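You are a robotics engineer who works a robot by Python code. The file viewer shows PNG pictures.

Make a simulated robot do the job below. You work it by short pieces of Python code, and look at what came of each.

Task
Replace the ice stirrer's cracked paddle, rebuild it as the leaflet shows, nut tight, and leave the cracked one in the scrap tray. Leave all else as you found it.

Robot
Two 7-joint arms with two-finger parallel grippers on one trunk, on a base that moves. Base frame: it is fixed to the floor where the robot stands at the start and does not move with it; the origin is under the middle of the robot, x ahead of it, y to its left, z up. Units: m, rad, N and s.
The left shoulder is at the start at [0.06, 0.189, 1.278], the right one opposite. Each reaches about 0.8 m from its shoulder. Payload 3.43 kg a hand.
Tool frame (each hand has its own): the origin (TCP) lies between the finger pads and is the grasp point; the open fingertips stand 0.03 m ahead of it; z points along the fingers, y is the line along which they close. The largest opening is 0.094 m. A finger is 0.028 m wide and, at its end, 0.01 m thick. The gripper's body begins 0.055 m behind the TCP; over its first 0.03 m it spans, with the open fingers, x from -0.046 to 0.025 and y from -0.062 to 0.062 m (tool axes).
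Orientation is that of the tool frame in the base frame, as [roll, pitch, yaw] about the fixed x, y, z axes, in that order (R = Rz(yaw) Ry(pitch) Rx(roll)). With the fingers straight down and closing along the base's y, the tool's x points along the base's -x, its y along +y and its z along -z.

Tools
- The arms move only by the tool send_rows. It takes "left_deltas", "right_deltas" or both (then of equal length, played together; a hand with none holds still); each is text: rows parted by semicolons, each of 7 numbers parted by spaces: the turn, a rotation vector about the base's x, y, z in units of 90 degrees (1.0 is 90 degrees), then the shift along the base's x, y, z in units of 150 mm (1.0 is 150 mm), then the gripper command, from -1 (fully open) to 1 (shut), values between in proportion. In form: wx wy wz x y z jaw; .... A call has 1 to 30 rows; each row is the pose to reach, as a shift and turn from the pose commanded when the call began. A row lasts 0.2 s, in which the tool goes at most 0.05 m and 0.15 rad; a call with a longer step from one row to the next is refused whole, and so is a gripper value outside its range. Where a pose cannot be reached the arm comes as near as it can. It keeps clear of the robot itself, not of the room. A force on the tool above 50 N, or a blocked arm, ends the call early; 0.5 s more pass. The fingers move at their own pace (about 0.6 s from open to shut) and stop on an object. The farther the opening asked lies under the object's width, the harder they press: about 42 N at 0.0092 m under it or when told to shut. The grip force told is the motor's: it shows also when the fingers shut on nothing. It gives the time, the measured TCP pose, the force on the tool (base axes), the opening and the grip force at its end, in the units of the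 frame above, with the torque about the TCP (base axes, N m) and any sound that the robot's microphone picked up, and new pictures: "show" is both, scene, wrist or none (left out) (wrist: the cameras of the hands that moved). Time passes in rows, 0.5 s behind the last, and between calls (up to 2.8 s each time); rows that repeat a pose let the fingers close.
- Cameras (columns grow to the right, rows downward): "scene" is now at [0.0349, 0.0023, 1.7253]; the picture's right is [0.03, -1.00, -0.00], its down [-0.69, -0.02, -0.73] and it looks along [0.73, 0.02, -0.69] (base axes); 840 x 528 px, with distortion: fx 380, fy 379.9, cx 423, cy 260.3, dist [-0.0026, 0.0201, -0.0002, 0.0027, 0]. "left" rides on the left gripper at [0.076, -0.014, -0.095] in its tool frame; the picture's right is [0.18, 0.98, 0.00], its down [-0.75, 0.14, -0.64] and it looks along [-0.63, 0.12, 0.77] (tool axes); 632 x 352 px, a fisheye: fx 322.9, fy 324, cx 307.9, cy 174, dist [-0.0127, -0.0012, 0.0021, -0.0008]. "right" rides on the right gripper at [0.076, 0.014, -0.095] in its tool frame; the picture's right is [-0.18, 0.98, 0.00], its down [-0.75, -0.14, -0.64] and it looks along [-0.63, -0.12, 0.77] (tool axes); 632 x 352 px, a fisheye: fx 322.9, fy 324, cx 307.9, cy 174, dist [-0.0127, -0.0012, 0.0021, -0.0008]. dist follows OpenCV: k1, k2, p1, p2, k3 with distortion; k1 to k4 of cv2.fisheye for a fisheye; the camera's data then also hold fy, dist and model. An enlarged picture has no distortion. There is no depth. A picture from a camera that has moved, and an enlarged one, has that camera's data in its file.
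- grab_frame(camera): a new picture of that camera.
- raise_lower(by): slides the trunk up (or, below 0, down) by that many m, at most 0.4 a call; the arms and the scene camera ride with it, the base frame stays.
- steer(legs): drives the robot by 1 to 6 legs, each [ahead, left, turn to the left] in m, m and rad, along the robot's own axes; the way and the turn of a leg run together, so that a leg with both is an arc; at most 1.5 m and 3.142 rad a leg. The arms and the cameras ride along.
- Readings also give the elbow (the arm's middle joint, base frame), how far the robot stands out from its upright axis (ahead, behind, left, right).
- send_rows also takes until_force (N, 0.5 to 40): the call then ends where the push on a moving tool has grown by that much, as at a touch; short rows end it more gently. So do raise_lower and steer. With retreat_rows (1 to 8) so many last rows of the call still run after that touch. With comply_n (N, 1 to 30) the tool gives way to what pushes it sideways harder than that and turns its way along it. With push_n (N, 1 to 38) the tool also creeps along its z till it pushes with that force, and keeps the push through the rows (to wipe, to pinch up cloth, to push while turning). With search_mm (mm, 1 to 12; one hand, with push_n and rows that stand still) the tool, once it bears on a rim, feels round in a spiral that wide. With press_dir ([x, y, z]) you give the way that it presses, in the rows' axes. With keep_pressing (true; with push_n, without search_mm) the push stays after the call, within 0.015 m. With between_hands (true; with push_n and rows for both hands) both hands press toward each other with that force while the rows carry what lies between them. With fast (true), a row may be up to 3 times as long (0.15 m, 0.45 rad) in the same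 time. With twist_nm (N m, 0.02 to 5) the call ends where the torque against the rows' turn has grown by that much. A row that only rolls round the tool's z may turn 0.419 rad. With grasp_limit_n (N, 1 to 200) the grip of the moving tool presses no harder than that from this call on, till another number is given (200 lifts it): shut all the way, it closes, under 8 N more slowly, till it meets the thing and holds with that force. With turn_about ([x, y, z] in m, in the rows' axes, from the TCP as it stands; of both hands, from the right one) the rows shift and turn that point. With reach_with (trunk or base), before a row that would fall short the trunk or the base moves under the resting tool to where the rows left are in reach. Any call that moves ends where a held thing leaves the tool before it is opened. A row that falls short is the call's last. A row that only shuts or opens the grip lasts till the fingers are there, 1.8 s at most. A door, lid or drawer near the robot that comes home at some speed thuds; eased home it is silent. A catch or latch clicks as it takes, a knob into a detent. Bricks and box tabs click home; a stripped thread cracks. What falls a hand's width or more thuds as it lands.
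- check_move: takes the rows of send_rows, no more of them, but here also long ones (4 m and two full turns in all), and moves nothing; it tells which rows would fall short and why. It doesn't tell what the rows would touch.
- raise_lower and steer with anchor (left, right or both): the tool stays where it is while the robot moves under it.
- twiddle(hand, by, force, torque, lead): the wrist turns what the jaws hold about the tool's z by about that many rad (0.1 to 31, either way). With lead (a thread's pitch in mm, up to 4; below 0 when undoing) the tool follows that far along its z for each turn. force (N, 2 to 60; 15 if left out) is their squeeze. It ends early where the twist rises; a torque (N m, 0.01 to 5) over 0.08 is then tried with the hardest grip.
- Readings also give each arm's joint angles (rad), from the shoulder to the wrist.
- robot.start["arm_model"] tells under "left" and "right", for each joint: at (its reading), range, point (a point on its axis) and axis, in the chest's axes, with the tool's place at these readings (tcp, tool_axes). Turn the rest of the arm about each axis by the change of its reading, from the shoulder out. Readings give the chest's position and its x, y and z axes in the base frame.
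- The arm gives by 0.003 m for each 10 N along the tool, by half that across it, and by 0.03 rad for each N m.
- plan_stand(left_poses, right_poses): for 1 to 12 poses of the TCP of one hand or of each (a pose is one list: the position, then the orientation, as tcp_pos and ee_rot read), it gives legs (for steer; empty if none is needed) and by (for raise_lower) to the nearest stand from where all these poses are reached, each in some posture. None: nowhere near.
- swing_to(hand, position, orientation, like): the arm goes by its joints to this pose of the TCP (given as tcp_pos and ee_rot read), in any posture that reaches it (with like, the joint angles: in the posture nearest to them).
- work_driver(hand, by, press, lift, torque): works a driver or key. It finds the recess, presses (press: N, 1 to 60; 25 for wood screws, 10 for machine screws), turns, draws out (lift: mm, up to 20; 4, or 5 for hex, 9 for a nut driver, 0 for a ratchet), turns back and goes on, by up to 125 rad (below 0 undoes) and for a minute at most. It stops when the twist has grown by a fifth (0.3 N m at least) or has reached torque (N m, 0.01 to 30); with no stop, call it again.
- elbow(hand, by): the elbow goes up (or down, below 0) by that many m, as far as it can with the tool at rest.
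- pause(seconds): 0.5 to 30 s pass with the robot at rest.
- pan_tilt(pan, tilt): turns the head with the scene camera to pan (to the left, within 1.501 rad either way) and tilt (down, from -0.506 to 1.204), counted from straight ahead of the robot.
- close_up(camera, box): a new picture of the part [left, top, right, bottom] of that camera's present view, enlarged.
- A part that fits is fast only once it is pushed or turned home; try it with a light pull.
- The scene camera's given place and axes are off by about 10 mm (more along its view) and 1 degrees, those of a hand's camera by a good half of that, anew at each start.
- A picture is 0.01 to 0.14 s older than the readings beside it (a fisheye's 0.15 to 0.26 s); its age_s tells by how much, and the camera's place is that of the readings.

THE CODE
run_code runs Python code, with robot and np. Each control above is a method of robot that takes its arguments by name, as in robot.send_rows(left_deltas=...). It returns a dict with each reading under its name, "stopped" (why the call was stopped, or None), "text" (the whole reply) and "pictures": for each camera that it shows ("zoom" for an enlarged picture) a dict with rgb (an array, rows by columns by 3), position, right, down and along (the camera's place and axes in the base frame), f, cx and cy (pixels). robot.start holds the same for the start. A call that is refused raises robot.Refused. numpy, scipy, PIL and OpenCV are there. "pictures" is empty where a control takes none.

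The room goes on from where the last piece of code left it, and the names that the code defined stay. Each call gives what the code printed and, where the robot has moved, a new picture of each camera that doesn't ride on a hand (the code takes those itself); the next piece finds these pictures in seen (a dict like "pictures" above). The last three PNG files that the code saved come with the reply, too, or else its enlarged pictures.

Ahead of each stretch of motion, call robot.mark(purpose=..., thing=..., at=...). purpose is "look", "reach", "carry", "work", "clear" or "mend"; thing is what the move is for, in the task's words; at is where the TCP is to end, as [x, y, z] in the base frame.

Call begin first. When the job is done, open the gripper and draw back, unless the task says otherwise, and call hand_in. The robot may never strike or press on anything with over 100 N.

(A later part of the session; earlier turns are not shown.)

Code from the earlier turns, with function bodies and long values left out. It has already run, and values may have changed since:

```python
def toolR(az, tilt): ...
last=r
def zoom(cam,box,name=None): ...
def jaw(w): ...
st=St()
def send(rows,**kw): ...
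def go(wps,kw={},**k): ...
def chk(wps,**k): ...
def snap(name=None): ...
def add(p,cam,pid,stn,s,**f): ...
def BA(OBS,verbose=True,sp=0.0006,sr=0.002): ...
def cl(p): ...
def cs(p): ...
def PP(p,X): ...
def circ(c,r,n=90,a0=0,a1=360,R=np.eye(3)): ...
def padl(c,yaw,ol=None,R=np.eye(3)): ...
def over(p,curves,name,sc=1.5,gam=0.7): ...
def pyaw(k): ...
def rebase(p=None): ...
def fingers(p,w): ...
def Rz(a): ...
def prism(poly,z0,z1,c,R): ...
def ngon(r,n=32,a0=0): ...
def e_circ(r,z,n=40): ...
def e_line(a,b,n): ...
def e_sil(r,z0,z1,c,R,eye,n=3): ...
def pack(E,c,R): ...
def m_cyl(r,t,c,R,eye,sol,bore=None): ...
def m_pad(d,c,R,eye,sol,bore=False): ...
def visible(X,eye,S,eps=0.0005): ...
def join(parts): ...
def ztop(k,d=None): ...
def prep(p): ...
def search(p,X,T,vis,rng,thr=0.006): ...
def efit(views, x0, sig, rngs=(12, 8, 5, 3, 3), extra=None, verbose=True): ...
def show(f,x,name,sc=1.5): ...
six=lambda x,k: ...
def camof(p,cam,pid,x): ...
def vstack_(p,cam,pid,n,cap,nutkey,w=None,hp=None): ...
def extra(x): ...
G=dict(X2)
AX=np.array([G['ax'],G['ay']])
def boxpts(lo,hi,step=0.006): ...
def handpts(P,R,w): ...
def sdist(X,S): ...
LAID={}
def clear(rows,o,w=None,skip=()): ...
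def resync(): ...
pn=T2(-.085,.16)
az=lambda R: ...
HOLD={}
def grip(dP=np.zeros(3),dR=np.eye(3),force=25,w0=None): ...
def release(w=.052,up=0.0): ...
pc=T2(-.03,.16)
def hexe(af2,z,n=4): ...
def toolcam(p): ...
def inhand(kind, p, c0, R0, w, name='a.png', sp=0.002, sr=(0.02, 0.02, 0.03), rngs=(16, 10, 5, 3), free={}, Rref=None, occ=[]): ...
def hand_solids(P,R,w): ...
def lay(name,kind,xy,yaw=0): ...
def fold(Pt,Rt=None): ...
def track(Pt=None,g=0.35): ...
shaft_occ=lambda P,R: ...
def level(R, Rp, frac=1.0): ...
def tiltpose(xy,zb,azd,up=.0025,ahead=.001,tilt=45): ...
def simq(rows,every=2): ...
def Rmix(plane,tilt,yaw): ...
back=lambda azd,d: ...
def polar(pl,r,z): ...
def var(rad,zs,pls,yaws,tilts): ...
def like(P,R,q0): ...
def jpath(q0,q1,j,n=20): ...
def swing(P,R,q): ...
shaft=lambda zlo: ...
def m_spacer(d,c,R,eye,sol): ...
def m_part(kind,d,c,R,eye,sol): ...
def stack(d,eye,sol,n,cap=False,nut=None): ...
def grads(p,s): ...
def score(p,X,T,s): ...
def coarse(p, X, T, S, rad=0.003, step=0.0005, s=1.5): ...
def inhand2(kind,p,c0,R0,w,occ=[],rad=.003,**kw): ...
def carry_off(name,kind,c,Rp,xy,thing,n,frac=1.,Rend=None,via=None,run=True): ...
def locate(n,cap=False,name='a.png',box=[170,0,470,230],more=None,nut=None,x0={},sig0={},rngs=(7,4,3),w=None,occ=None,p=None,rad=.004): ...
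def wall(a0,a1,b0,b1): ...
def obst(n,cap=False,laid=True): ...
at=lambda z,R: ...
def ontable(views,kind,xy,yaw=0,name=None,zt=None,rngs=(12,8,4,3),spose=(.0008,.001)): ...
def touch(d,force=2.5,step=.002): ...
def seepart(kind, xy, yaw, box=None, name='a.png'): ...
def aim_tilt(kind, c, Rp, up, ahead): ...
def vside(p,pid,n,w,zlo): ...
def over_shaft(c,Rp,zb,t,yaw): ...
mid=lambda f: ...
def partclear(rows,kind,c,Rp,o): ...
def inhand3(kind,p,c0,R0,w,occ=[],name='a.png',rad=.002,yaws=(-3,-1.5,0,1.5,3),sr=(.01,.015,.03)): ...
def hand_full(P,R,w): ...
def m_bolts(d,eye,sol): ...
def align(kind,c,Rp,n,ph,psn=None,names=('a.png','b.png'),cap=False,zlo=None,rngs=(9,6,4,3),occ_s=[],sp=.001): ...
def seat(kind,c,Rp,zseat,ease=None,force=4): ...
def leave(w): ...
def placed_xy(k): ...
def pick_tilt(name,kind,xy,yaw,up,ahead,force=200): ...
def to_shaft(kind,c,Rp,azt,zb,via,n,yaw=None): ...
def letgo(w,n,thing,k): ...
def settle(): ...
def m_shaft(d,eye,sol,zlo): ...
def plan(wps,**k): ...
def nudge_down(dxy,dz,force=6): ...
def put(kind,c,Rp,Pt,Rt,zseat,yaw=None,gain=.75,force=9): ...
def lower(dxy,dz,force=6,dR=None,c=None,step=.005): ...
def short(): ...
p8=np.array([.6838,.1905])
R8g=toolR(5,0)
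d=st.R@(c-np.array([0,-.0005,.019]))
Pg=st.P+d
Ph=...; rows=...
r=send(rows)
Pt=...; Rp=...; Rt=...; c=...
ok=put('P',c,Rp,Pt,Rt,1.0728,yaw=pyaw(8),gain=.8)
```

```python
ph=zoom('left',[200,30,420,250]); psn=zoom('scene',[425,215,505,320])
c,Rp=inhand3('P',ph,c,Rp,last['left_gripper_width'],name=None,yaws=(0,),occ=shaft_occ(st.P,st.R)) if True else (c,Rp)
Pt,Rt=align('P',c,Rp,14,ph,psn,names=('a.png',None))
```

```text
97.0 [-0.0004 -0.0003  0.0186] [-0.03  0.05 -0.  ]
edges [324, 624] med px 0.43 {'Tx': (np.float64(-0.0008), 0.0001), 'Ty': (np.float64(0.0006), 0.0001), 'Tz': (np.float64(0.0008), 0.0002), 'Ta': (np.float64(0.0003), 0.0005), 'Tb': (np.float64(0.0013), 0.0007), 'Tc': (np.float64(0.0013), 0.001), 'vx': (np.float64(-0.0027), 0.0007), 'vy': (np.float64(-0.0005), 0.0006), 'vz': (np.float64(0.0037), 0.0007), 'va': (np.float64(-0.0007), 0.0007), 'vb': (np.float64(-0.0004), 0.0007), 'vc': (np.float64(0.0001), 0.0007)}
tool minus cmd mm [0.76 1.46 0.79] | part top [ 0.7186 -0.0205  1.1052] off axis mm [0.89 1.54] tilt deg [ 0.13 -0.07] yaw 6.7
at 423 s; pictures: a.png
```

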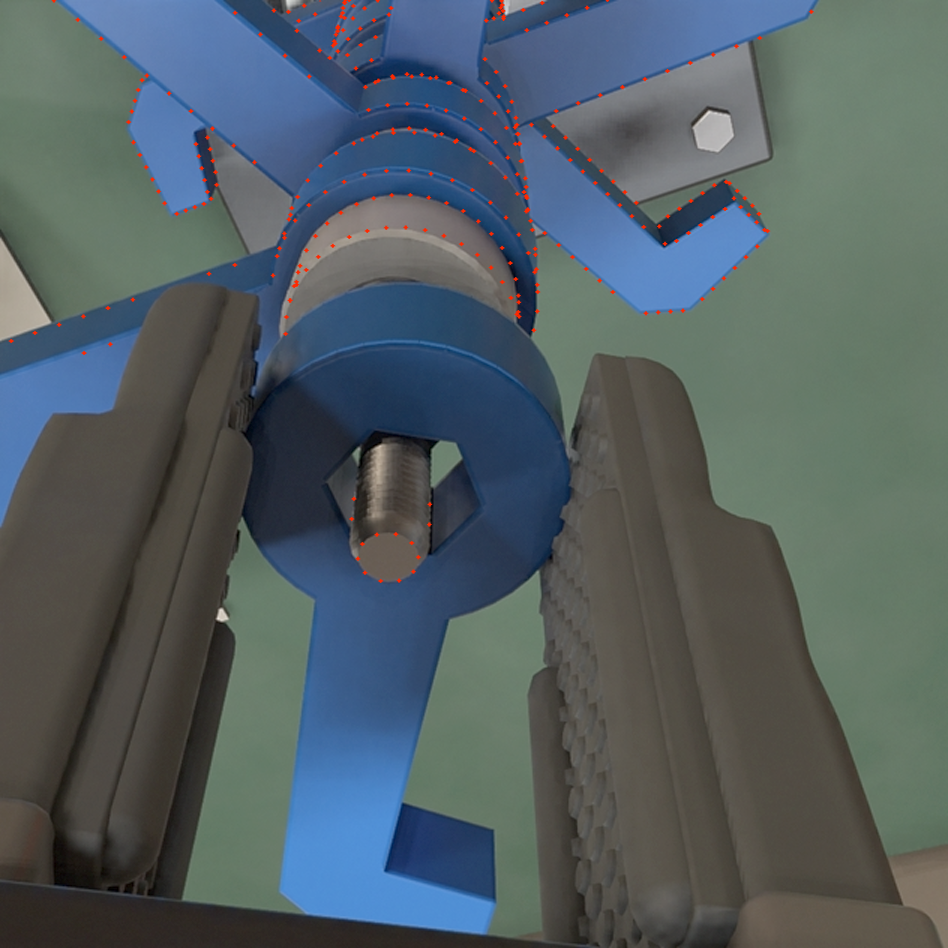

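```python
st.P=st.P+.7*(Pt-st.P)
r=nudge_down(np.array([-.0006,-.0011]),.012,force=9)
zb=(st.P+st.R@c)[2]-.014; print('bottom',zb)
if not r['stopped']:
    r=touch(.010,4,step=.003); print('bottom',(st.P+st.R@c)[2]-.014)
p=zoom('left',[200,30,420,250],'a.png')
```

```text
t 424.1 stop None | tcp [ 0.7176 -0.0229  1.1107] err mm [ 0.3 -0.9 -0.9] rot err deg [0.06 0.37 0.01] F [-0.4, 0.4, -0.5] M [-0.04, 0.07, 0.0] w 0.0344 grip 42.3 q [0.033, 0.344, 0.529, 1.66, -0.005, 0.607, 0.073] chest 1.2923
  > left joints allow a turn about the tool's z of: [2.967, -2.793]
bottom 1.0789751802480774
t 425.5 stop stopped in row 4 (left hand): the force on the tool changed by as much as was asked; the commanded pose now lies on the row's line, as far along as the tool got | tcp [ 0.7182 -0.0225  1.1059] err mm [0. 0. 0.] rot err deg [0. 0. 0.] F [0.1, -0.3, -0.2] M [0.0, -0.01, -0.02] w 0.0344 grip 41.7 q [0.033, 0.354, 0.536, 1.656, -0.007, 0.592, 0.073] chest 1.2923
  > left joints allow a turn about the tool's z of: [2.967, -2.793]
  > stopped in row 4 (left hand): the force on the tool changed by as much as was asked; the commanded pose now lies on the row's line, as far along as the tool got
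bottom 1.072517025460842
at 426 s; pictures: scene, a.png
```

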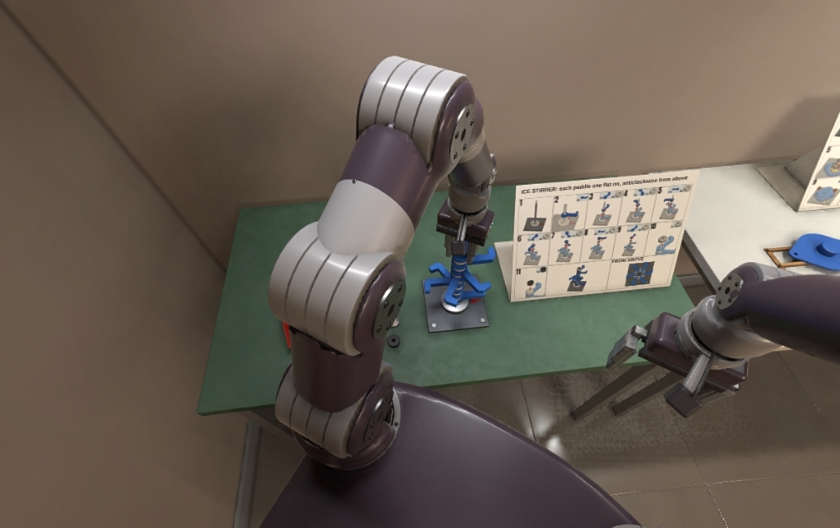

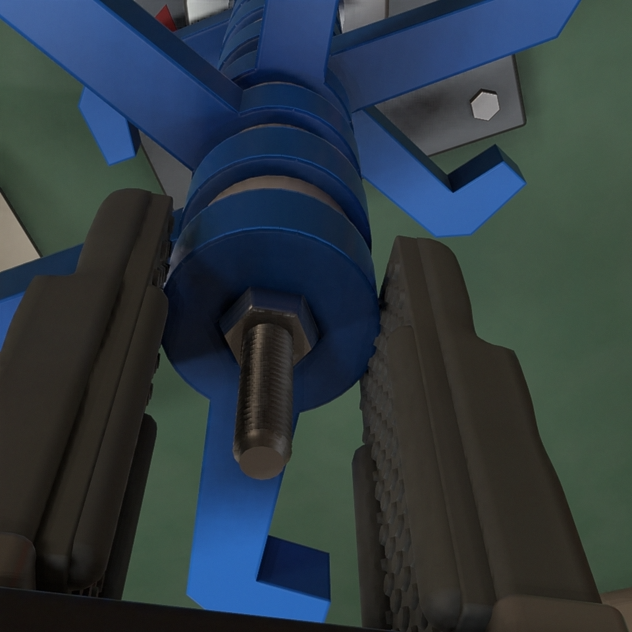

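```python
letgo(.050,15,'paddle 8',8)
o=obst(15,False); Rc_=toolR(20,0); Pup=np.r_[pc,.945]
wps=[(st.P+[0,0,.025],st.R,jaw(.054),.025),(np.r_[st.P[:2],1.168],st.R,jaw(.056)),(np.array([.635,.06,1.165]),toolR(15,0),jaw(.056)),(np.r_[pc+[-.002,.004],1.08],Rc_,jaw(.056)),(Pup,Rc_,jaw(.056))]
rows=plan(wps); clear(rows,o); chk(wps); simq(rows+[(np.r_[pc,.893],Rc_,0)],3);
print(HOLD['cap'])
```

```text
t 426.2 stop None | tcp [ 0.718  -0.0225  1.106 ] err mm [ 0.7 -0.5  0.9] rot err deg [0.06 0.43 0.01] F [-0.2, -0.6, 0.5] M [0.02, 0.0, 0.0] w 0.0503 grip 0.0 q [0.033, 0.354, 0.534, 1.656, -0.007, 0.595, 0.075] chest 1.2923
  > left joints allow a turn about the tool's z of: [2.967, -2.793]
edges [618] med px 0.46 {'qx': (np.float64(-0.0002), 0.0002), 'qy': (np.float64(0.0008), 0.0001), 'qz': (np.float64(0.0009), 0.0002), 'qa': (np.float64(0.0012), 0.0006), 'qb': (np.float64(-0.0002), 0.0008), 'qc': (np.float64(-0.0001), 0.0009), 'd8': (np.float64(0.0537), 0.004), 's8': (np.float64(-0.003), 0.0023), 'd7': (np.float64(0.0354), 0.0088), 's7': (np.float64(0.0007), 0.0075)}
true tcp [ 0.7168 -0.0218  1.1054] minus cmd mm [-0.52  0.19  0.32] deg [ 0.2   0.36 -0.06]
clear mm: {'finger-stack': (8, 0), 'finger-shaft': (16, 2), 'body-stack': (18, 14)}
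15 rows: every row is in reach
0 [ 0.04  0.33  0.52  1.66 -0.    0.61  0.07] step 0.02 0.0 0.0
3 [ 0.13  0.16  0.49  1.78 -0.    0.71  0.03] step 0.09 0.0 0.0
6 [ 0.38  0.09  0.61  1.94 -0.    0.5  -0.09] step 0.12 0.0 0.0
9 [ 0.45  0.33  0.79  1.84 -0.    0.18 -0.12] step 0.1 0.0 0.0
12 [ 0.45  0.53  0.85  1.7  -0.    0.05 -0.11] step 0.05 0.0 0.0
15 [ 0.45  0.73  0.88  1.55  0.01 -0.02 -0.12] step 0.18 0.0 0.0
{'P': array([ 0.7177, -0.0214,  1.1205]), 'R': array([[-0.9932, -0.1165,  0.    ],
       [-0.1165,  0.9932,  0.    ],
       [ 0.    ,  0.    , -1.    ]]), 'pic': {'position': array([ 0.6426, -0.0427,  1.2156]), 'right': array([-0.2982,  0.9544, -0.0092]), 'down': array([0.7339, 0.2354, 0.6371]), 'along': array([ 0.6103,  0.1833, -0.7707]), 'f': 849.1, 'cx': 309.4, 'cy': 401.9, 'age_s': 0.19, 'rgb': array([[[70, 89, 70],
        [70, 88, 70],
        [71, 88, 72],
        ...,
        [74, 96, 79],
        [75, 97, 79],
        [75, 98, 79]],

       [[70, 89, 72],
        [71, 90, 73],
        [72, 89, 73],
        ...,
        [74, 96, 79],
        [75, 97, 79],
        [76, 98, 80]],

       [[71, 90, 73],
        [73, 91, 75],
        [73, 92, 75],
        ...,
        [73, 95, 77],
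        [74, 96, 79],
        [76, 97, 80]],

       ...,

       [[22, 18, 15],
        [23, 18, 15],
        [23, 19, 16],
        ...,
        [56, 49, 39],
        [56, 49, 39],
        [57, 49, 40]],

       [[23, 19, 16],
        [23, 18, 15],
        [22, 18, 15],
        ...,
        [56, 49, 40],
        [57, 49, 40],
        [56, 48, 39]],

       [[25, 19, 17],
        [25, 20, 17],
        [23, 19, 15],
        ...,
        [57, 50, 40],
        [56, 49, 40],
        [56, 48, 39]]], shape=(632, 632, 3), dtype=uint8)}}
at 426 s; pictures: scene, c.png
```

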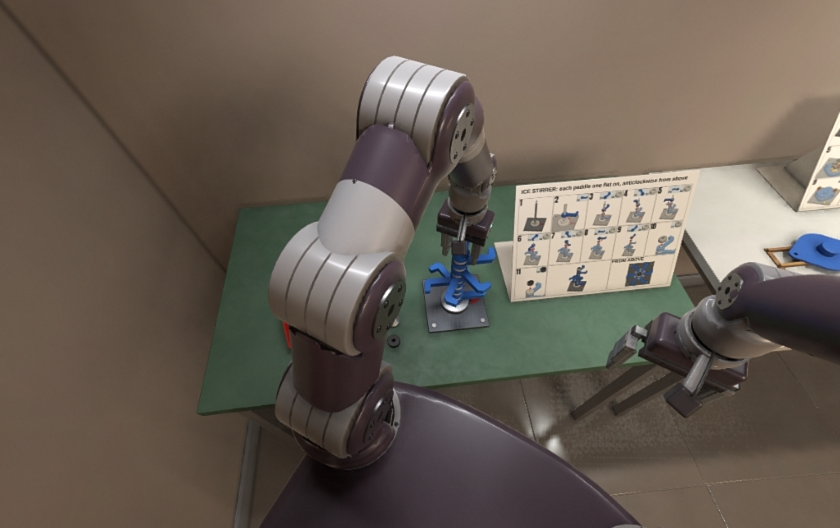

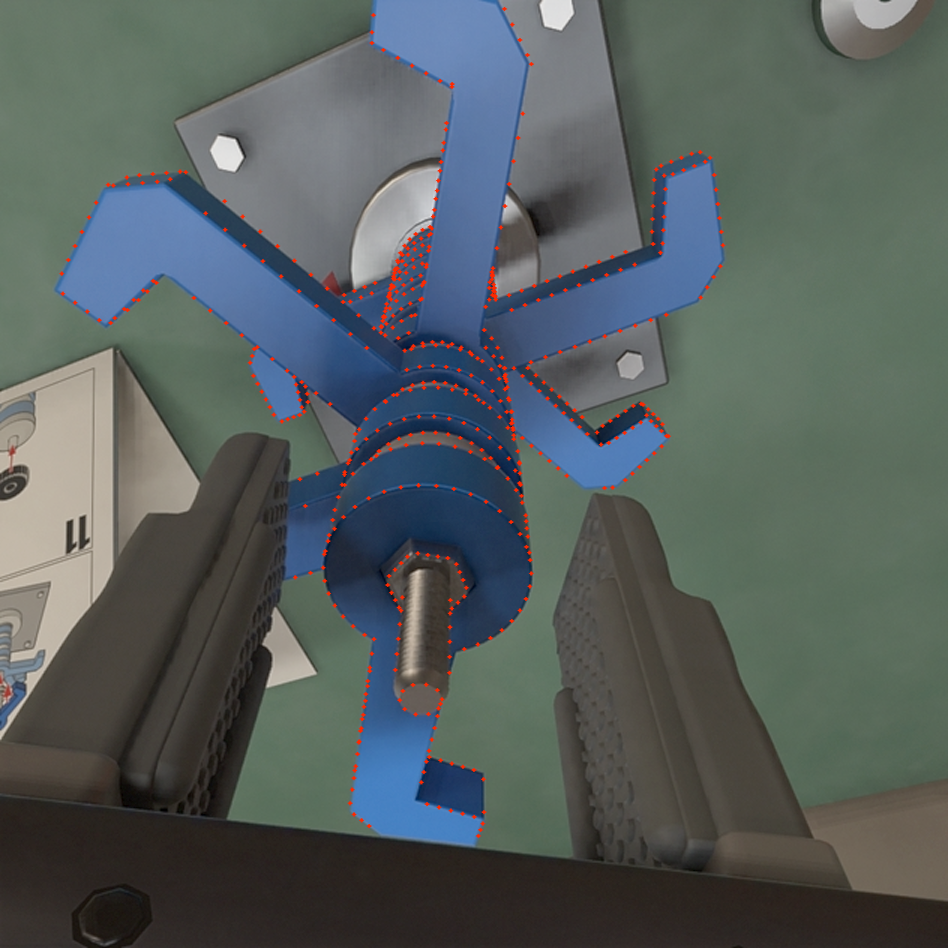

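```python
Rc_=toolR(33,0)
wps=[(st.P+[0,0,.025],st.R,jaw(.054),.025),(np.r_[st.P[:2],1.168],st.R,jaw(.056)),(np.array([.635,.06,1.165]),toolR(22,0),jaw(.056)),(np.r_[pc+[-.002,.004],1.08],Rc_,jaw(.056)),(Pup,Rc_,jaw(.056))]
rows=plan(wps); clear(rows+[(np.r_[pc,z_],Rc_,jaw(.052)) for z_ in(.93,.915,.90,.893)],o); chk(wps)
robot.mark(purpose='reach',thing='cap',at=[pc[0],pc[1],.893])
r=send(rows)
if not r['stopped']:
    c,Rp,p=seepart('C',pc,0,box=[230,30,370,150],name='a.png'); print('world',st.P+st.R@c)
```

```text
clear mm: {'finger-stack': (8, 0), 'finger-shaft': (16, 2), 'finger-tray': (23, 16), 'finger-cap': (7, 16), 'finger-table': (1, 18), 'body-stack': (18, 14)}
15 rows: every row is in reach
t 429.8 stop None | tcp [0.5996 0.0875 0.9455] err mm [ 1.6 -0.8  0.5] rot err deg [ 0.06  0.18 -0.25] F [-1.2, 0.2, 0.8] M [0.0, -0.01, -0.01] w 0.0552 grip 0.1 q [0.44, 0.506, 0.935, 1.628, -0.056, 0.072, 0.173] chest 1.2919
  > left joints allow a turn about the tool's z of: [5.934, -5.76]
coarse mm [ 0.9  -0.1   1.16]
edges [114] med px 0.28 {'hx': (np.float64(0.0001), 0.0001), 'hy': (np.float64(-0.0), 0.0), 'hz': (np.float64(-0.0002), 0.0002), 'ha': (np.float64(-0.0006), 0.0034), 'hb': (np.float64(0.0013), 0.0033)}
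in tool [0.0011 0.0002 0.0748] rot vs expected deg [-0.04  0.08  0.  ]
world [0.597  0.0879 0.8702]
at 430 s; pictures: scene, a.png
```

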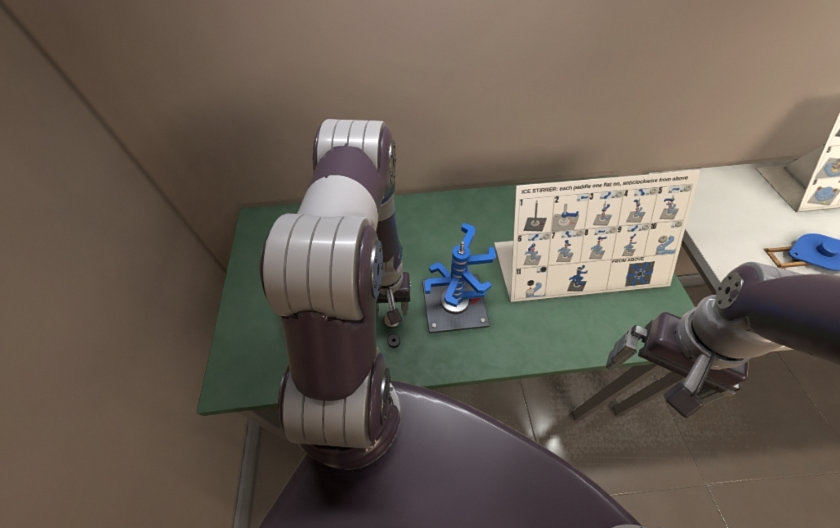

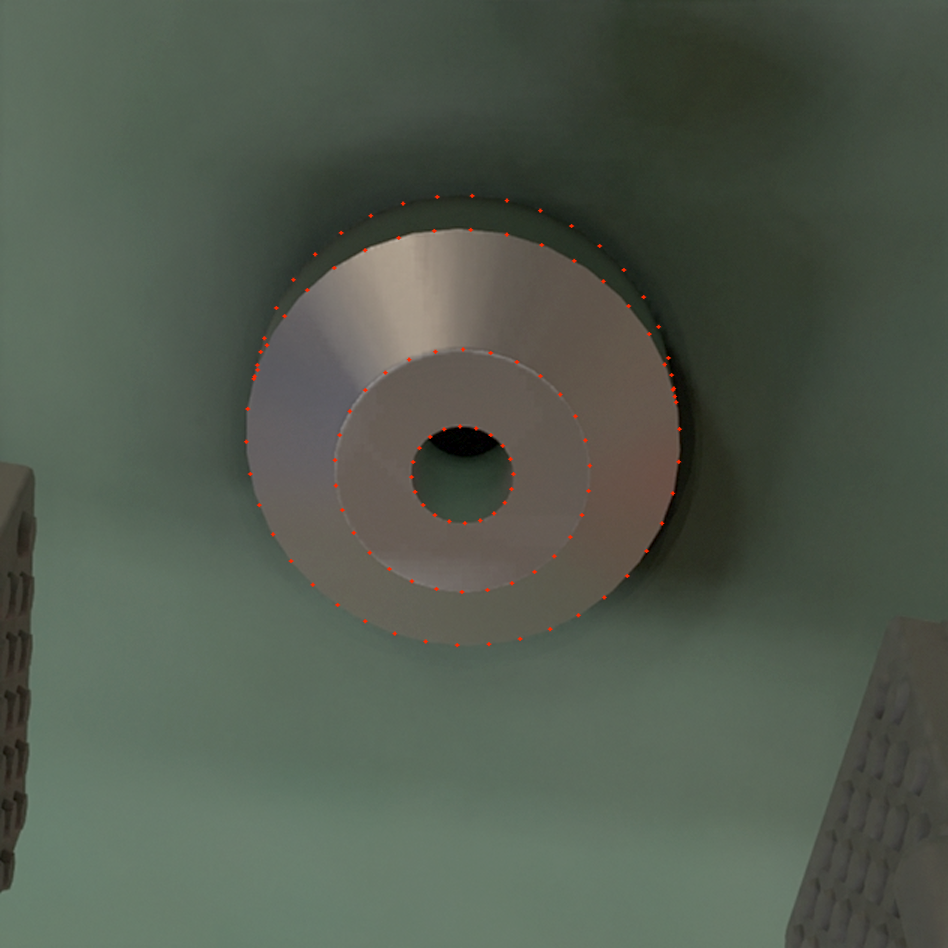

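```python
track(g=.4)
d=st.R@(c-np.array([0,-.0004,.0232])); d[:2]*=.7; Pg=st.P+d; print(d,Pg)
wps=[(st.P+d*[1,1,.6],Rc_,jaw(.052)),(Pg,Rc_,jaw(.050),.012)]; chk(wps)
r=go(wps)
c,Rp,p=seepart('C',pc,0,box=[210,50,400,230],name='a.png')
```

```text
[-0.0009 -0.0001 -0.0516] [0.5976 0.088  0.8931]
6 rows: every row is in reach
t 431.6 stop None | tcp [0.5984 0.0885 0.8927] err mm [ 0.8  0.5 -0.4] rot err deg [ 0.12  0.08 -0.25] F [-0.7, 0.6, -0.2] M [0.03, -0.01, -0.01] w 0.0497 grip 0.0 q [0.442, 0.569, 1.147, 1.353, -0.038, 0.073, 0.154] chest 1.2895
  > left joints allow a turn about the tool's z of: [5.934, -5.76]
coarse mm [ 1.13 -0.26  0.37]
edges [111] med px 0.18 {'hx': (np.float64(0.0001), 0.0001), 'hy': (np.float64(-0.0), 0.0), 'hz': (np.float64(-0.0001), 0.0002), 'ha': (np.float64(-0.0003), 0.0032), 'hb': (np.float64(0.0001), 0.0032)}
in tool [ 0.0008 -0.      0.0223] rot vs expected deg [-0.02  0.    0.  ]
at 432 s; pictures: scene, a.png
```

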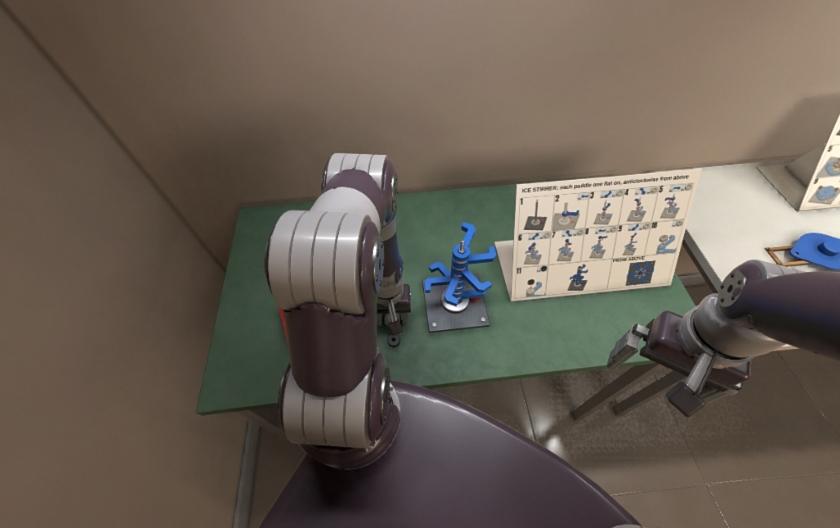

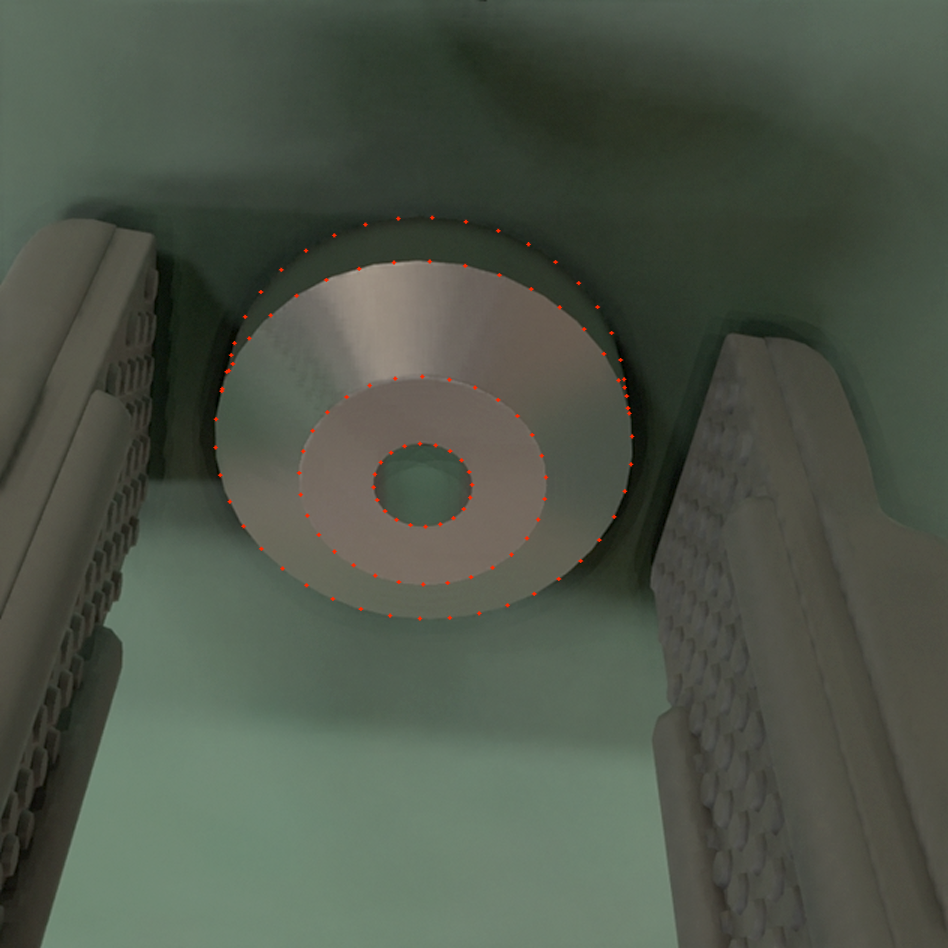

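```python
track(g=.4)
r=send([(st.P,st.R,jaw(.042))]+[(st.P,st.R,1)]*4,grasp_limit_n=200)
Hc=zoom('left',[210,50,400,230]); c0=c.copy(); c0[1]=-.0003
c,Rp=inhand3('C',Hc,c0,Rp,last['left_gripper_width']); del LAID['cap']
print('level deg',np.degrees((st.R@Rp)[:2,2]))
Rh=Rz(np.radians(6.7-az(st.R)))@level(st.R,Rp,.7); zb=1.1245; Ph=np.r_[AX,zb+.009]-Rh@c
mid=lambda f:Rz(np.radians((6.7-az(st.R))*f))@st.R
wps=[(st.P+[0,0,.06],st.R,1,.025),(np.r_[pc+[0,.003],1.09],mid(.1),1),(np.array([.64,.05,1.178]),mid(.6),1),(Ph+[0,0,.02],Rh,1),(Ph,Rh,1,.010)]
rows=plan(wps); o=obst(15,False); clear(rows,o,w=last['left_gripper_width']); chk(wps); print(Ph)
```

```text
t 433.2 stop None | tcp [0.5983 0.0885 0.8923] err mm [ 0.6  0.6 -0.6] rot err deg [ 0.    0.27 -0.25] F [-0.7, -0.3, 0.2] M [0.02, 0.04, -0.04] w 0.0371 grip 41.9 q [0.442, 0.574, 1.145, 1.349, -0.037, 0.077, 0.15] chest 1.2895
  > left joints allow a turn about the tool's z of: [5.934, -5.76]
77.7 [ 0.0009 -0.0002  0.0218] [-0.01  0.04 -0.  ]
level deg [-0.0889  0.1524]
clear mm: {'finger-shaft': (10, 15), 'finger-table': (11, 0), 'body-stack': (18, 0)}
17 rows: every row is in reach
[ 0.7186 -0.0218  1.1553]
at 433 s; pictures: scene, a.png
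```

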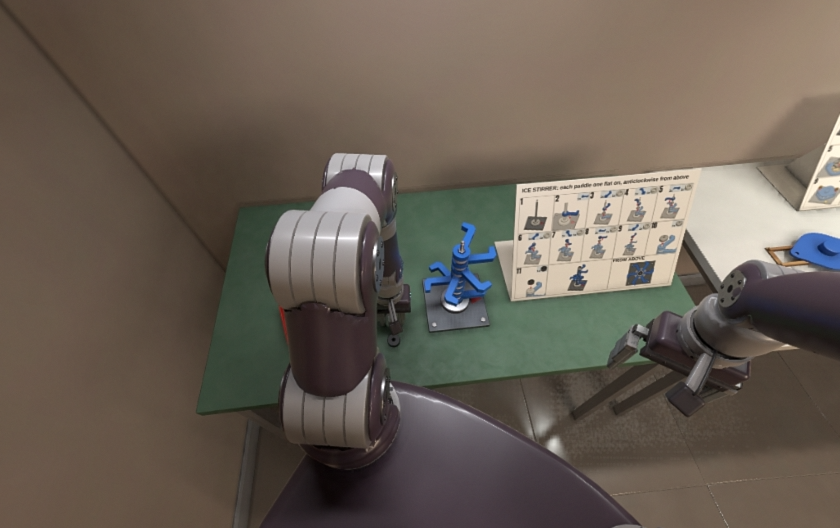

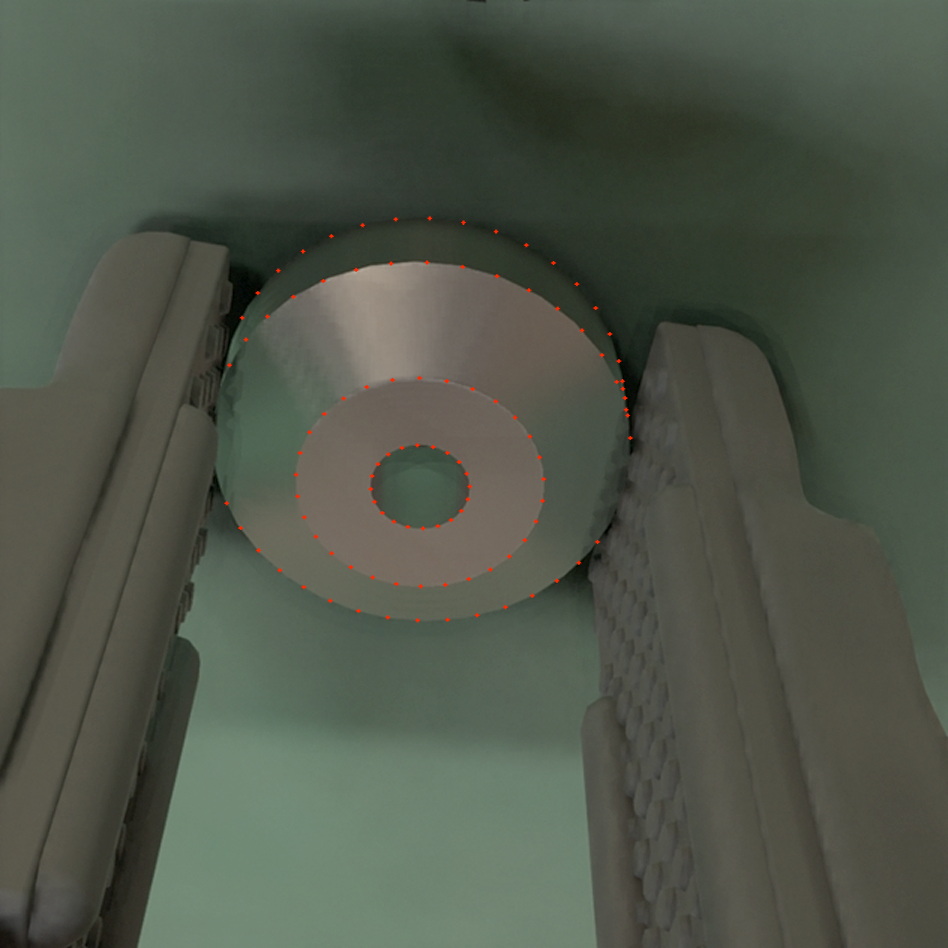

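```python
robot.mark(purpose='carry',thing='cap',at=list(Ph+[0,0,-.0345]))
r=send(rows)
if not r['stopped']:
    psn=zoom('scene',[425,215,505,320]); ph=zoom('left',[200,30,420,250])
    c,Rp=inhand3('C',ph,c,Rp,last['left_gripper_width'],name=None)
    Pt,Rt=align('C',c,Rp,15,ph,psn)
```

```text
t 436.9 stop None | tcp [ 0.7186 -0.0211  1.154 ] err mm [ 0.   0.7 -1.3] rot err deg [ 0.    0.18 -0.02] F [0.9, -0.2, -0.6] M [0.0, 0.01, -0.02] w 0.0371 grip 41.7 q [0.038, 0.182, 0.646, 1.543, -0.002, 0.773, 0.061] chest 1.2909
  > left joints allow a turn about the tool's z of: [2.967, -2.793]
75.4 [ 0.0008 -0.0002  0.0219] [-0.01  0.01 -0.  ]
edges [321, 702] med px 0.42 {'Tx': (np.float64(0.0002), 0.0001), 'Ty': (np.float64(0.0011), 0.0001), 'Tz': (np.float64(0.0007), 0.0002), 'Ta': (np.float64(0.0016), 0.0007), 'Tb': (np.float64(0.0003), 0.0007), 'Tc': (np.float64(0.0008), 0.001), 'vx': (np.float64(-0.0019), 0.0007), 'vy': (np.float64(-0.0005), 0.0006), 'vz': (np.float64(0.0019), 0.0006), 'va': (np.float64(0.0003), 0.0006), 'vb': (np.float64(-0.0001), 0.0007), 'vc': (np.float64(-0.0008), 0.0007)}
tool minus cmd mm [-0.45  1.53 -0.13] | part top [ 0.7172 -0.0205  1.1333] off axis mm [-0.49  1.53] tilt deg [0.25 0.04] yaw -26.13
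at 437 s; pictures: scene, a.png, b.png
```

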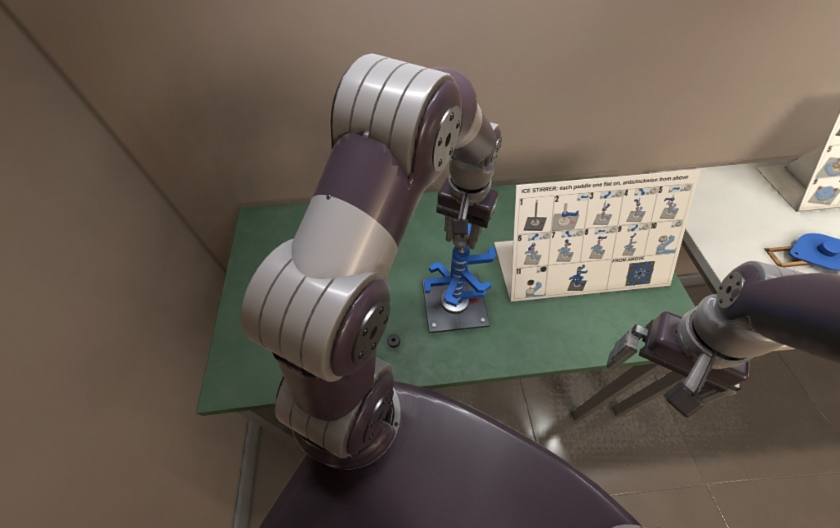

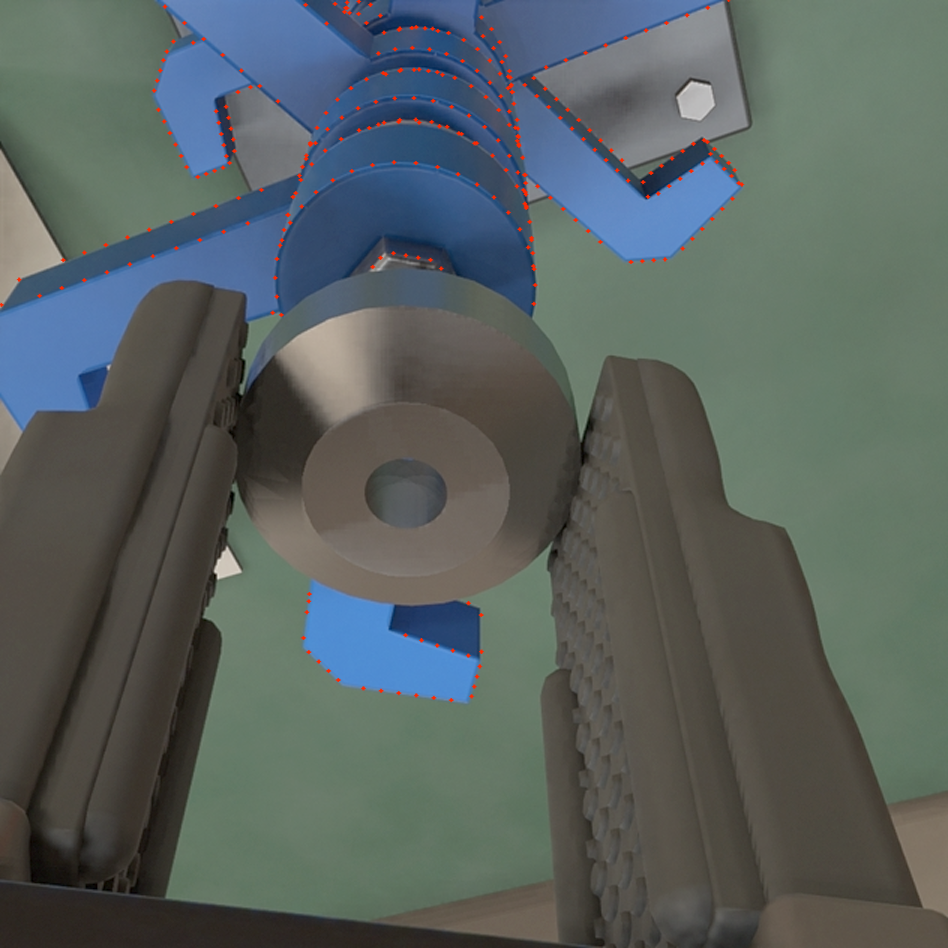

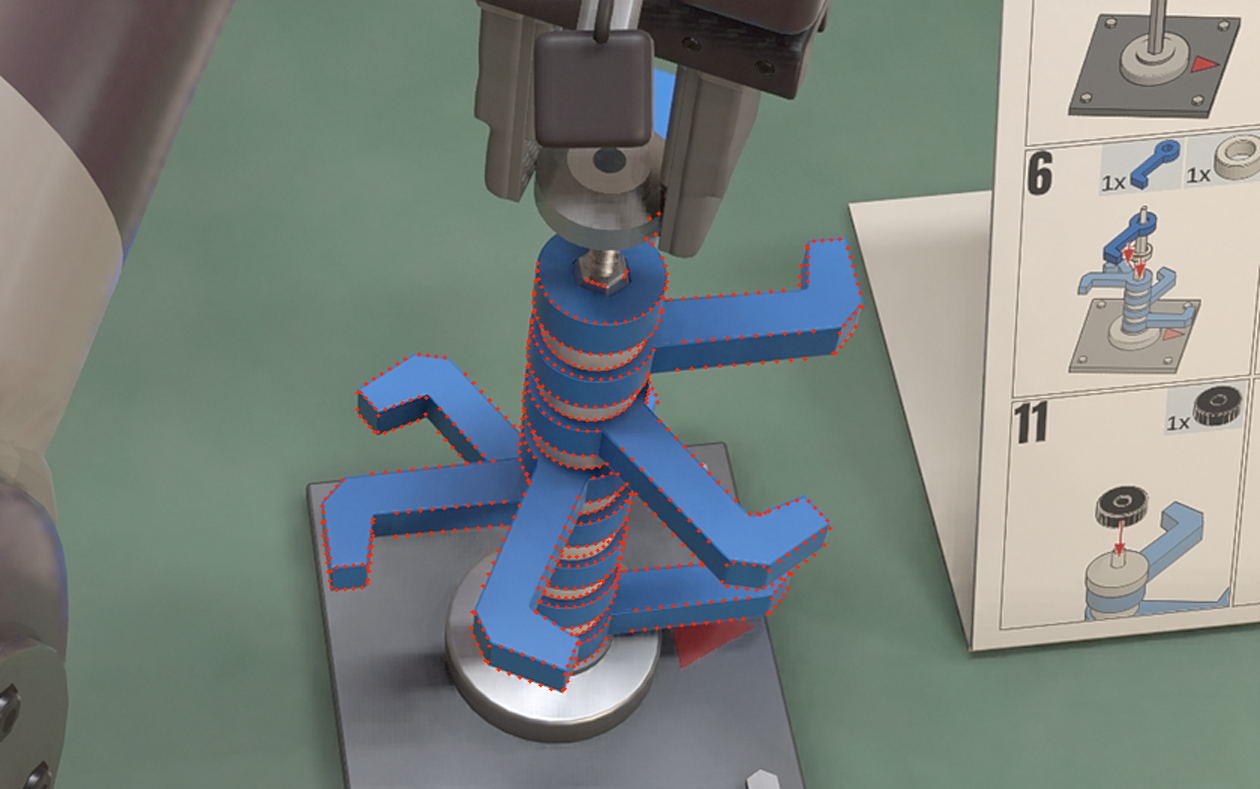

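```python
st.P=st.P+(Pt-st.P)*.7; cw=Pt+Rt@c
r=lower((AX-cw[:2])*.65,.018,force=7,step=.004)
print('cap bottom z',(st.P+st.R@c)[2]-.009)
if not r['stopped']:
    F=np.array(last['left_force'][:2]); print(F)
ph=zoom('left',[200,30,420,250]); Pt,Rt=align('C',c,Rp,15,ph,None,names=('a.png',))
```

```text
t 438.6 stop None | tcp [ 0.7179 -0.0231  1.1377] err mm [-0.7 -1.4  0.5] rot err deg [ 0.    0.18 -0.02] F [-0.4, 0.2, -0.3] M [0.01, -0.02, 0.02] w 0.0371 grip 41.8 q [0.035, 0.208, 0.665, 1.539, -0.002, 0.733, 0.066] chest 1.2909
  > left joints allow a turn about the tool's z of: [2.967, -2.793]
cap bottom z 1.1063498132972973
[-0.4  0.2]
edges [354] med px 0.48 {'Tx': (np.float64(-0.0), 0.0001), 'Ty': (np.float64(0.0008), 0.0001), 'Tz': (np.float64(0.0014), 0.0002), 'Ta': (np.float64(0.0008), 0.0006), 'Tb': (np.float64(-0.0009), 0.0006), 'Tc': (np.float64(0.0007), 0.0009)}
tool minus cmd mm [-0.7   0.14  1.34] | part top [ 0.717  -0.0219  1.1167] off axis mm [-0.7   0.22] tilt deg [0.17 0.04] yaw -26.08
at 439 s; pictures: scene, a.png
```

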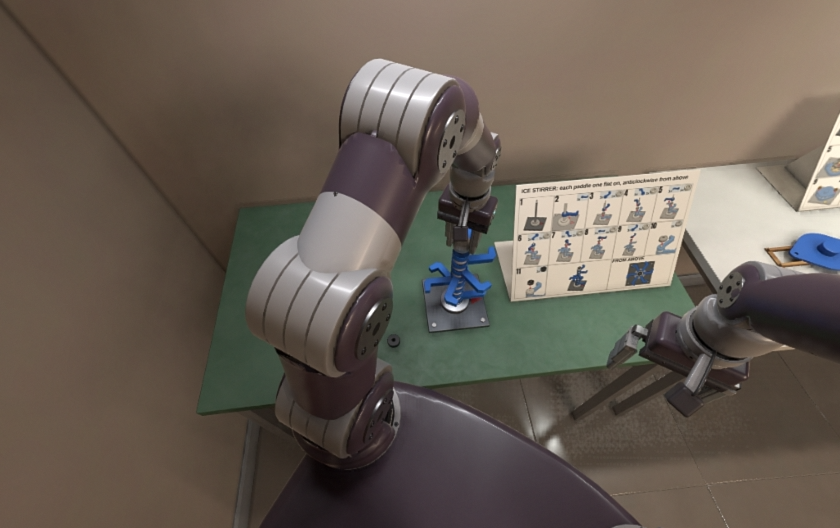

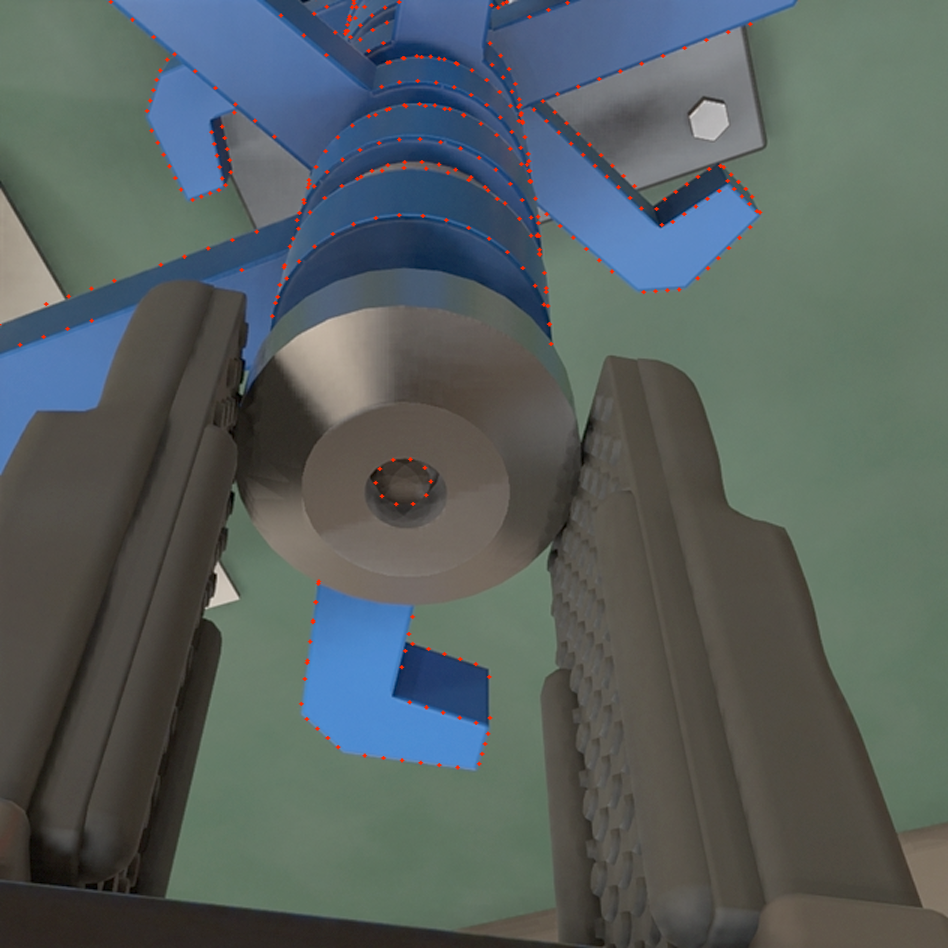

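```python
st.P=st.P+(Pt-st.P)*.6
r=touch(.023,5,step=.004); print('cap bottom z',(st.P+st.R@c)[2]-.009)
p=zoom('left',[200,30,420,250],'a.png')
```

```text
t 440.4 stop stopped in row 6 (left hand): the force on the tool changed by as much as was asked; the commanded pose now lies on the row's line, as far along as the tool got | tcp [ 0.7197 -0.0226  1.1216] err mm [0. 0. 0.] rot err deg [0. 0. 0.] F [0.3, 0.3, 0.1] M [0.01, 0.0, 0.0] w 0.0371 grip 41.2 q [0.033, 0.237, 0.684, 1.532, -0.002, 0.689, 0.068] chest 1.2908
  > left joints allow a turn about the tool's z of: [2.967, -2.793]
  > stopped in row 6 (left hand): the force on the tool changed by as much as was asked; the commanded pose now lies on the row's line, as far along as the tool got
cap bottom z 1.0906947276722112
at 440 s; pictures: scene, a.png
```

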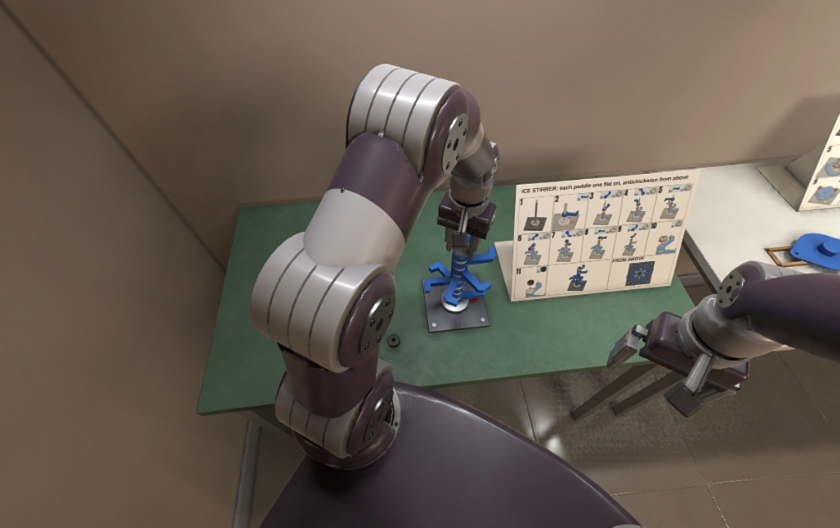

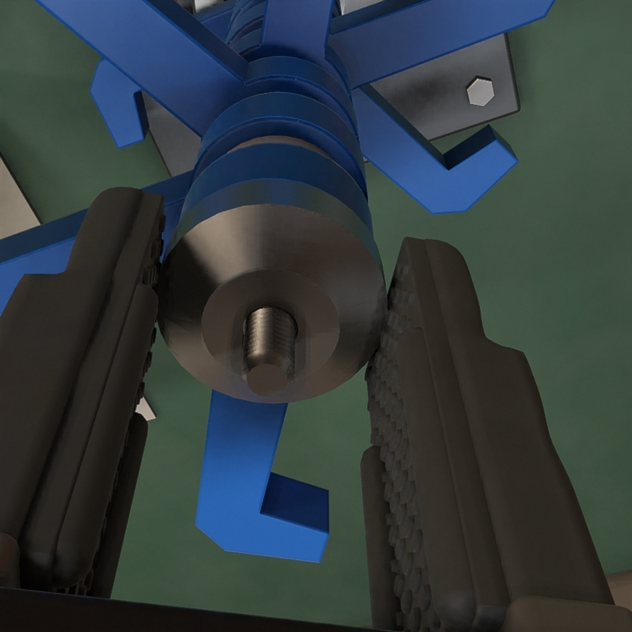

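```python
robot.mark(purpose='clear',thing='cap',at=list(st.P)); release(.052,up=0)
Pt,Rt,x,p=locate(15,True,sig0={'d8':.02,'s8':.02,'d7':.02,'c1':.001},box=[150,0,470,230],name='c.png',rngs=(10,7,4,3)); st.P=st.P+.6*(Pt-st.P); G['d8']=x['d8']; G['d7']=x['d7']
o=obst(15,True); Rn=toolR(30,0); Pup=np.r_[pn,.945]
wps=[(st.P+[0,0,.02],st.R,jaw(.052),.025),(np.r_[st.P[:2],1.168],st.R,jaw(.052)),(np.array([.61,.03,1.165]),toolR(20,0),jaw(.05)),(np.r_[pn+[0,.002],1.07],Rn,jaw(.048)),(Pup,Rn,jaw(.048))]
rows=plan(wps); ex=[(np.r_[pn,z_],Rn,jaw(.044)) for z_ in(.93,.915,.90,.893)]; clear(rows+ex,o); chk(wps+[(np.r_[pn,.893],Rn,jaw(.044))]); simq(rows+ex,3);
```

```text
t 441.4 stop None | tcp [ 0.7191 -0.0232  1.121 ] err mm [ 1.  -1.6 -0.6] rot err deg [-0.    0.24 -0.02] F [0.0, 0.0, 0.0] M [0.03, -0.02, -0.01] w 0.0521 grip 0.1 q [0.031, 0.237, 0.684, 1.532, -0.002, 0.691, 0.07] chest 1.2909
  > left joints allow a turn about the tool's z of: [2.967, -2.793]
edges [612] med px 0.4 {'qx': (np.float64(0.0005), 0.0002), 'qy': (np.float64(0.0011), 0.0001), 'qz': (np.float64(0.0006), 0.0002), 'qa': (np.float64(-0.0003), 0.0006), 'qb': (np.float64(-0.001), 0.0008), 'qc': (np.float64(0.0003), 0.0009), 'd8': (np.float64(0.0495), 0.0044), 's8': (np.float64(0.0028), 0.0024), 'd7': (np.float64(0.0331), 0.0108), 'c1': (np.float64(0.0138), 0.0002)}
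true tcp [ 0.7179 -0.022   1.1219] minus cmd mm [-0.23 -0.39  0.34] deg [-0.05  0.22 -0.08]
clear mm: {'finger-stack': (7, 0), 'finger-shaft': (17, 1), 'finger-nut': (7, 17), 'finger-table': (1, 18)}
16 rows: every row is in reach
0 [ 0.03  0.22  0.67  1.54 -0.    0.71  0.07] step 0.02 0.0 0.0
3 [ 0.12 -0.    0.69  1.73 -0.    0.72  0.1 ] step 0.12 0.0 0.0
6 [ 0.31 -0.14  0.84  1.97 -0.    0.48  0.11] step 0.13 0.0 0.0
9 [ 0.4   0.07  1.08  1.87 -0.    0.13  0.11] step 0.11 0.0 0.0
12 [ 0.4   0.29  1.17  1.69  0.01 -0.01  0.1 ] step 0.05 0.0 0.0
15 [ 0.4   0.37  1.19  1.63  0.   -0.05  0.11] step 0.06 0.0 0.0
18 [ 0.4   0.51  1.22  1.51  0.   -0.09  0.11] step 0.03 0.0 0.0
at 441 s; pictures: scene, c.png
```

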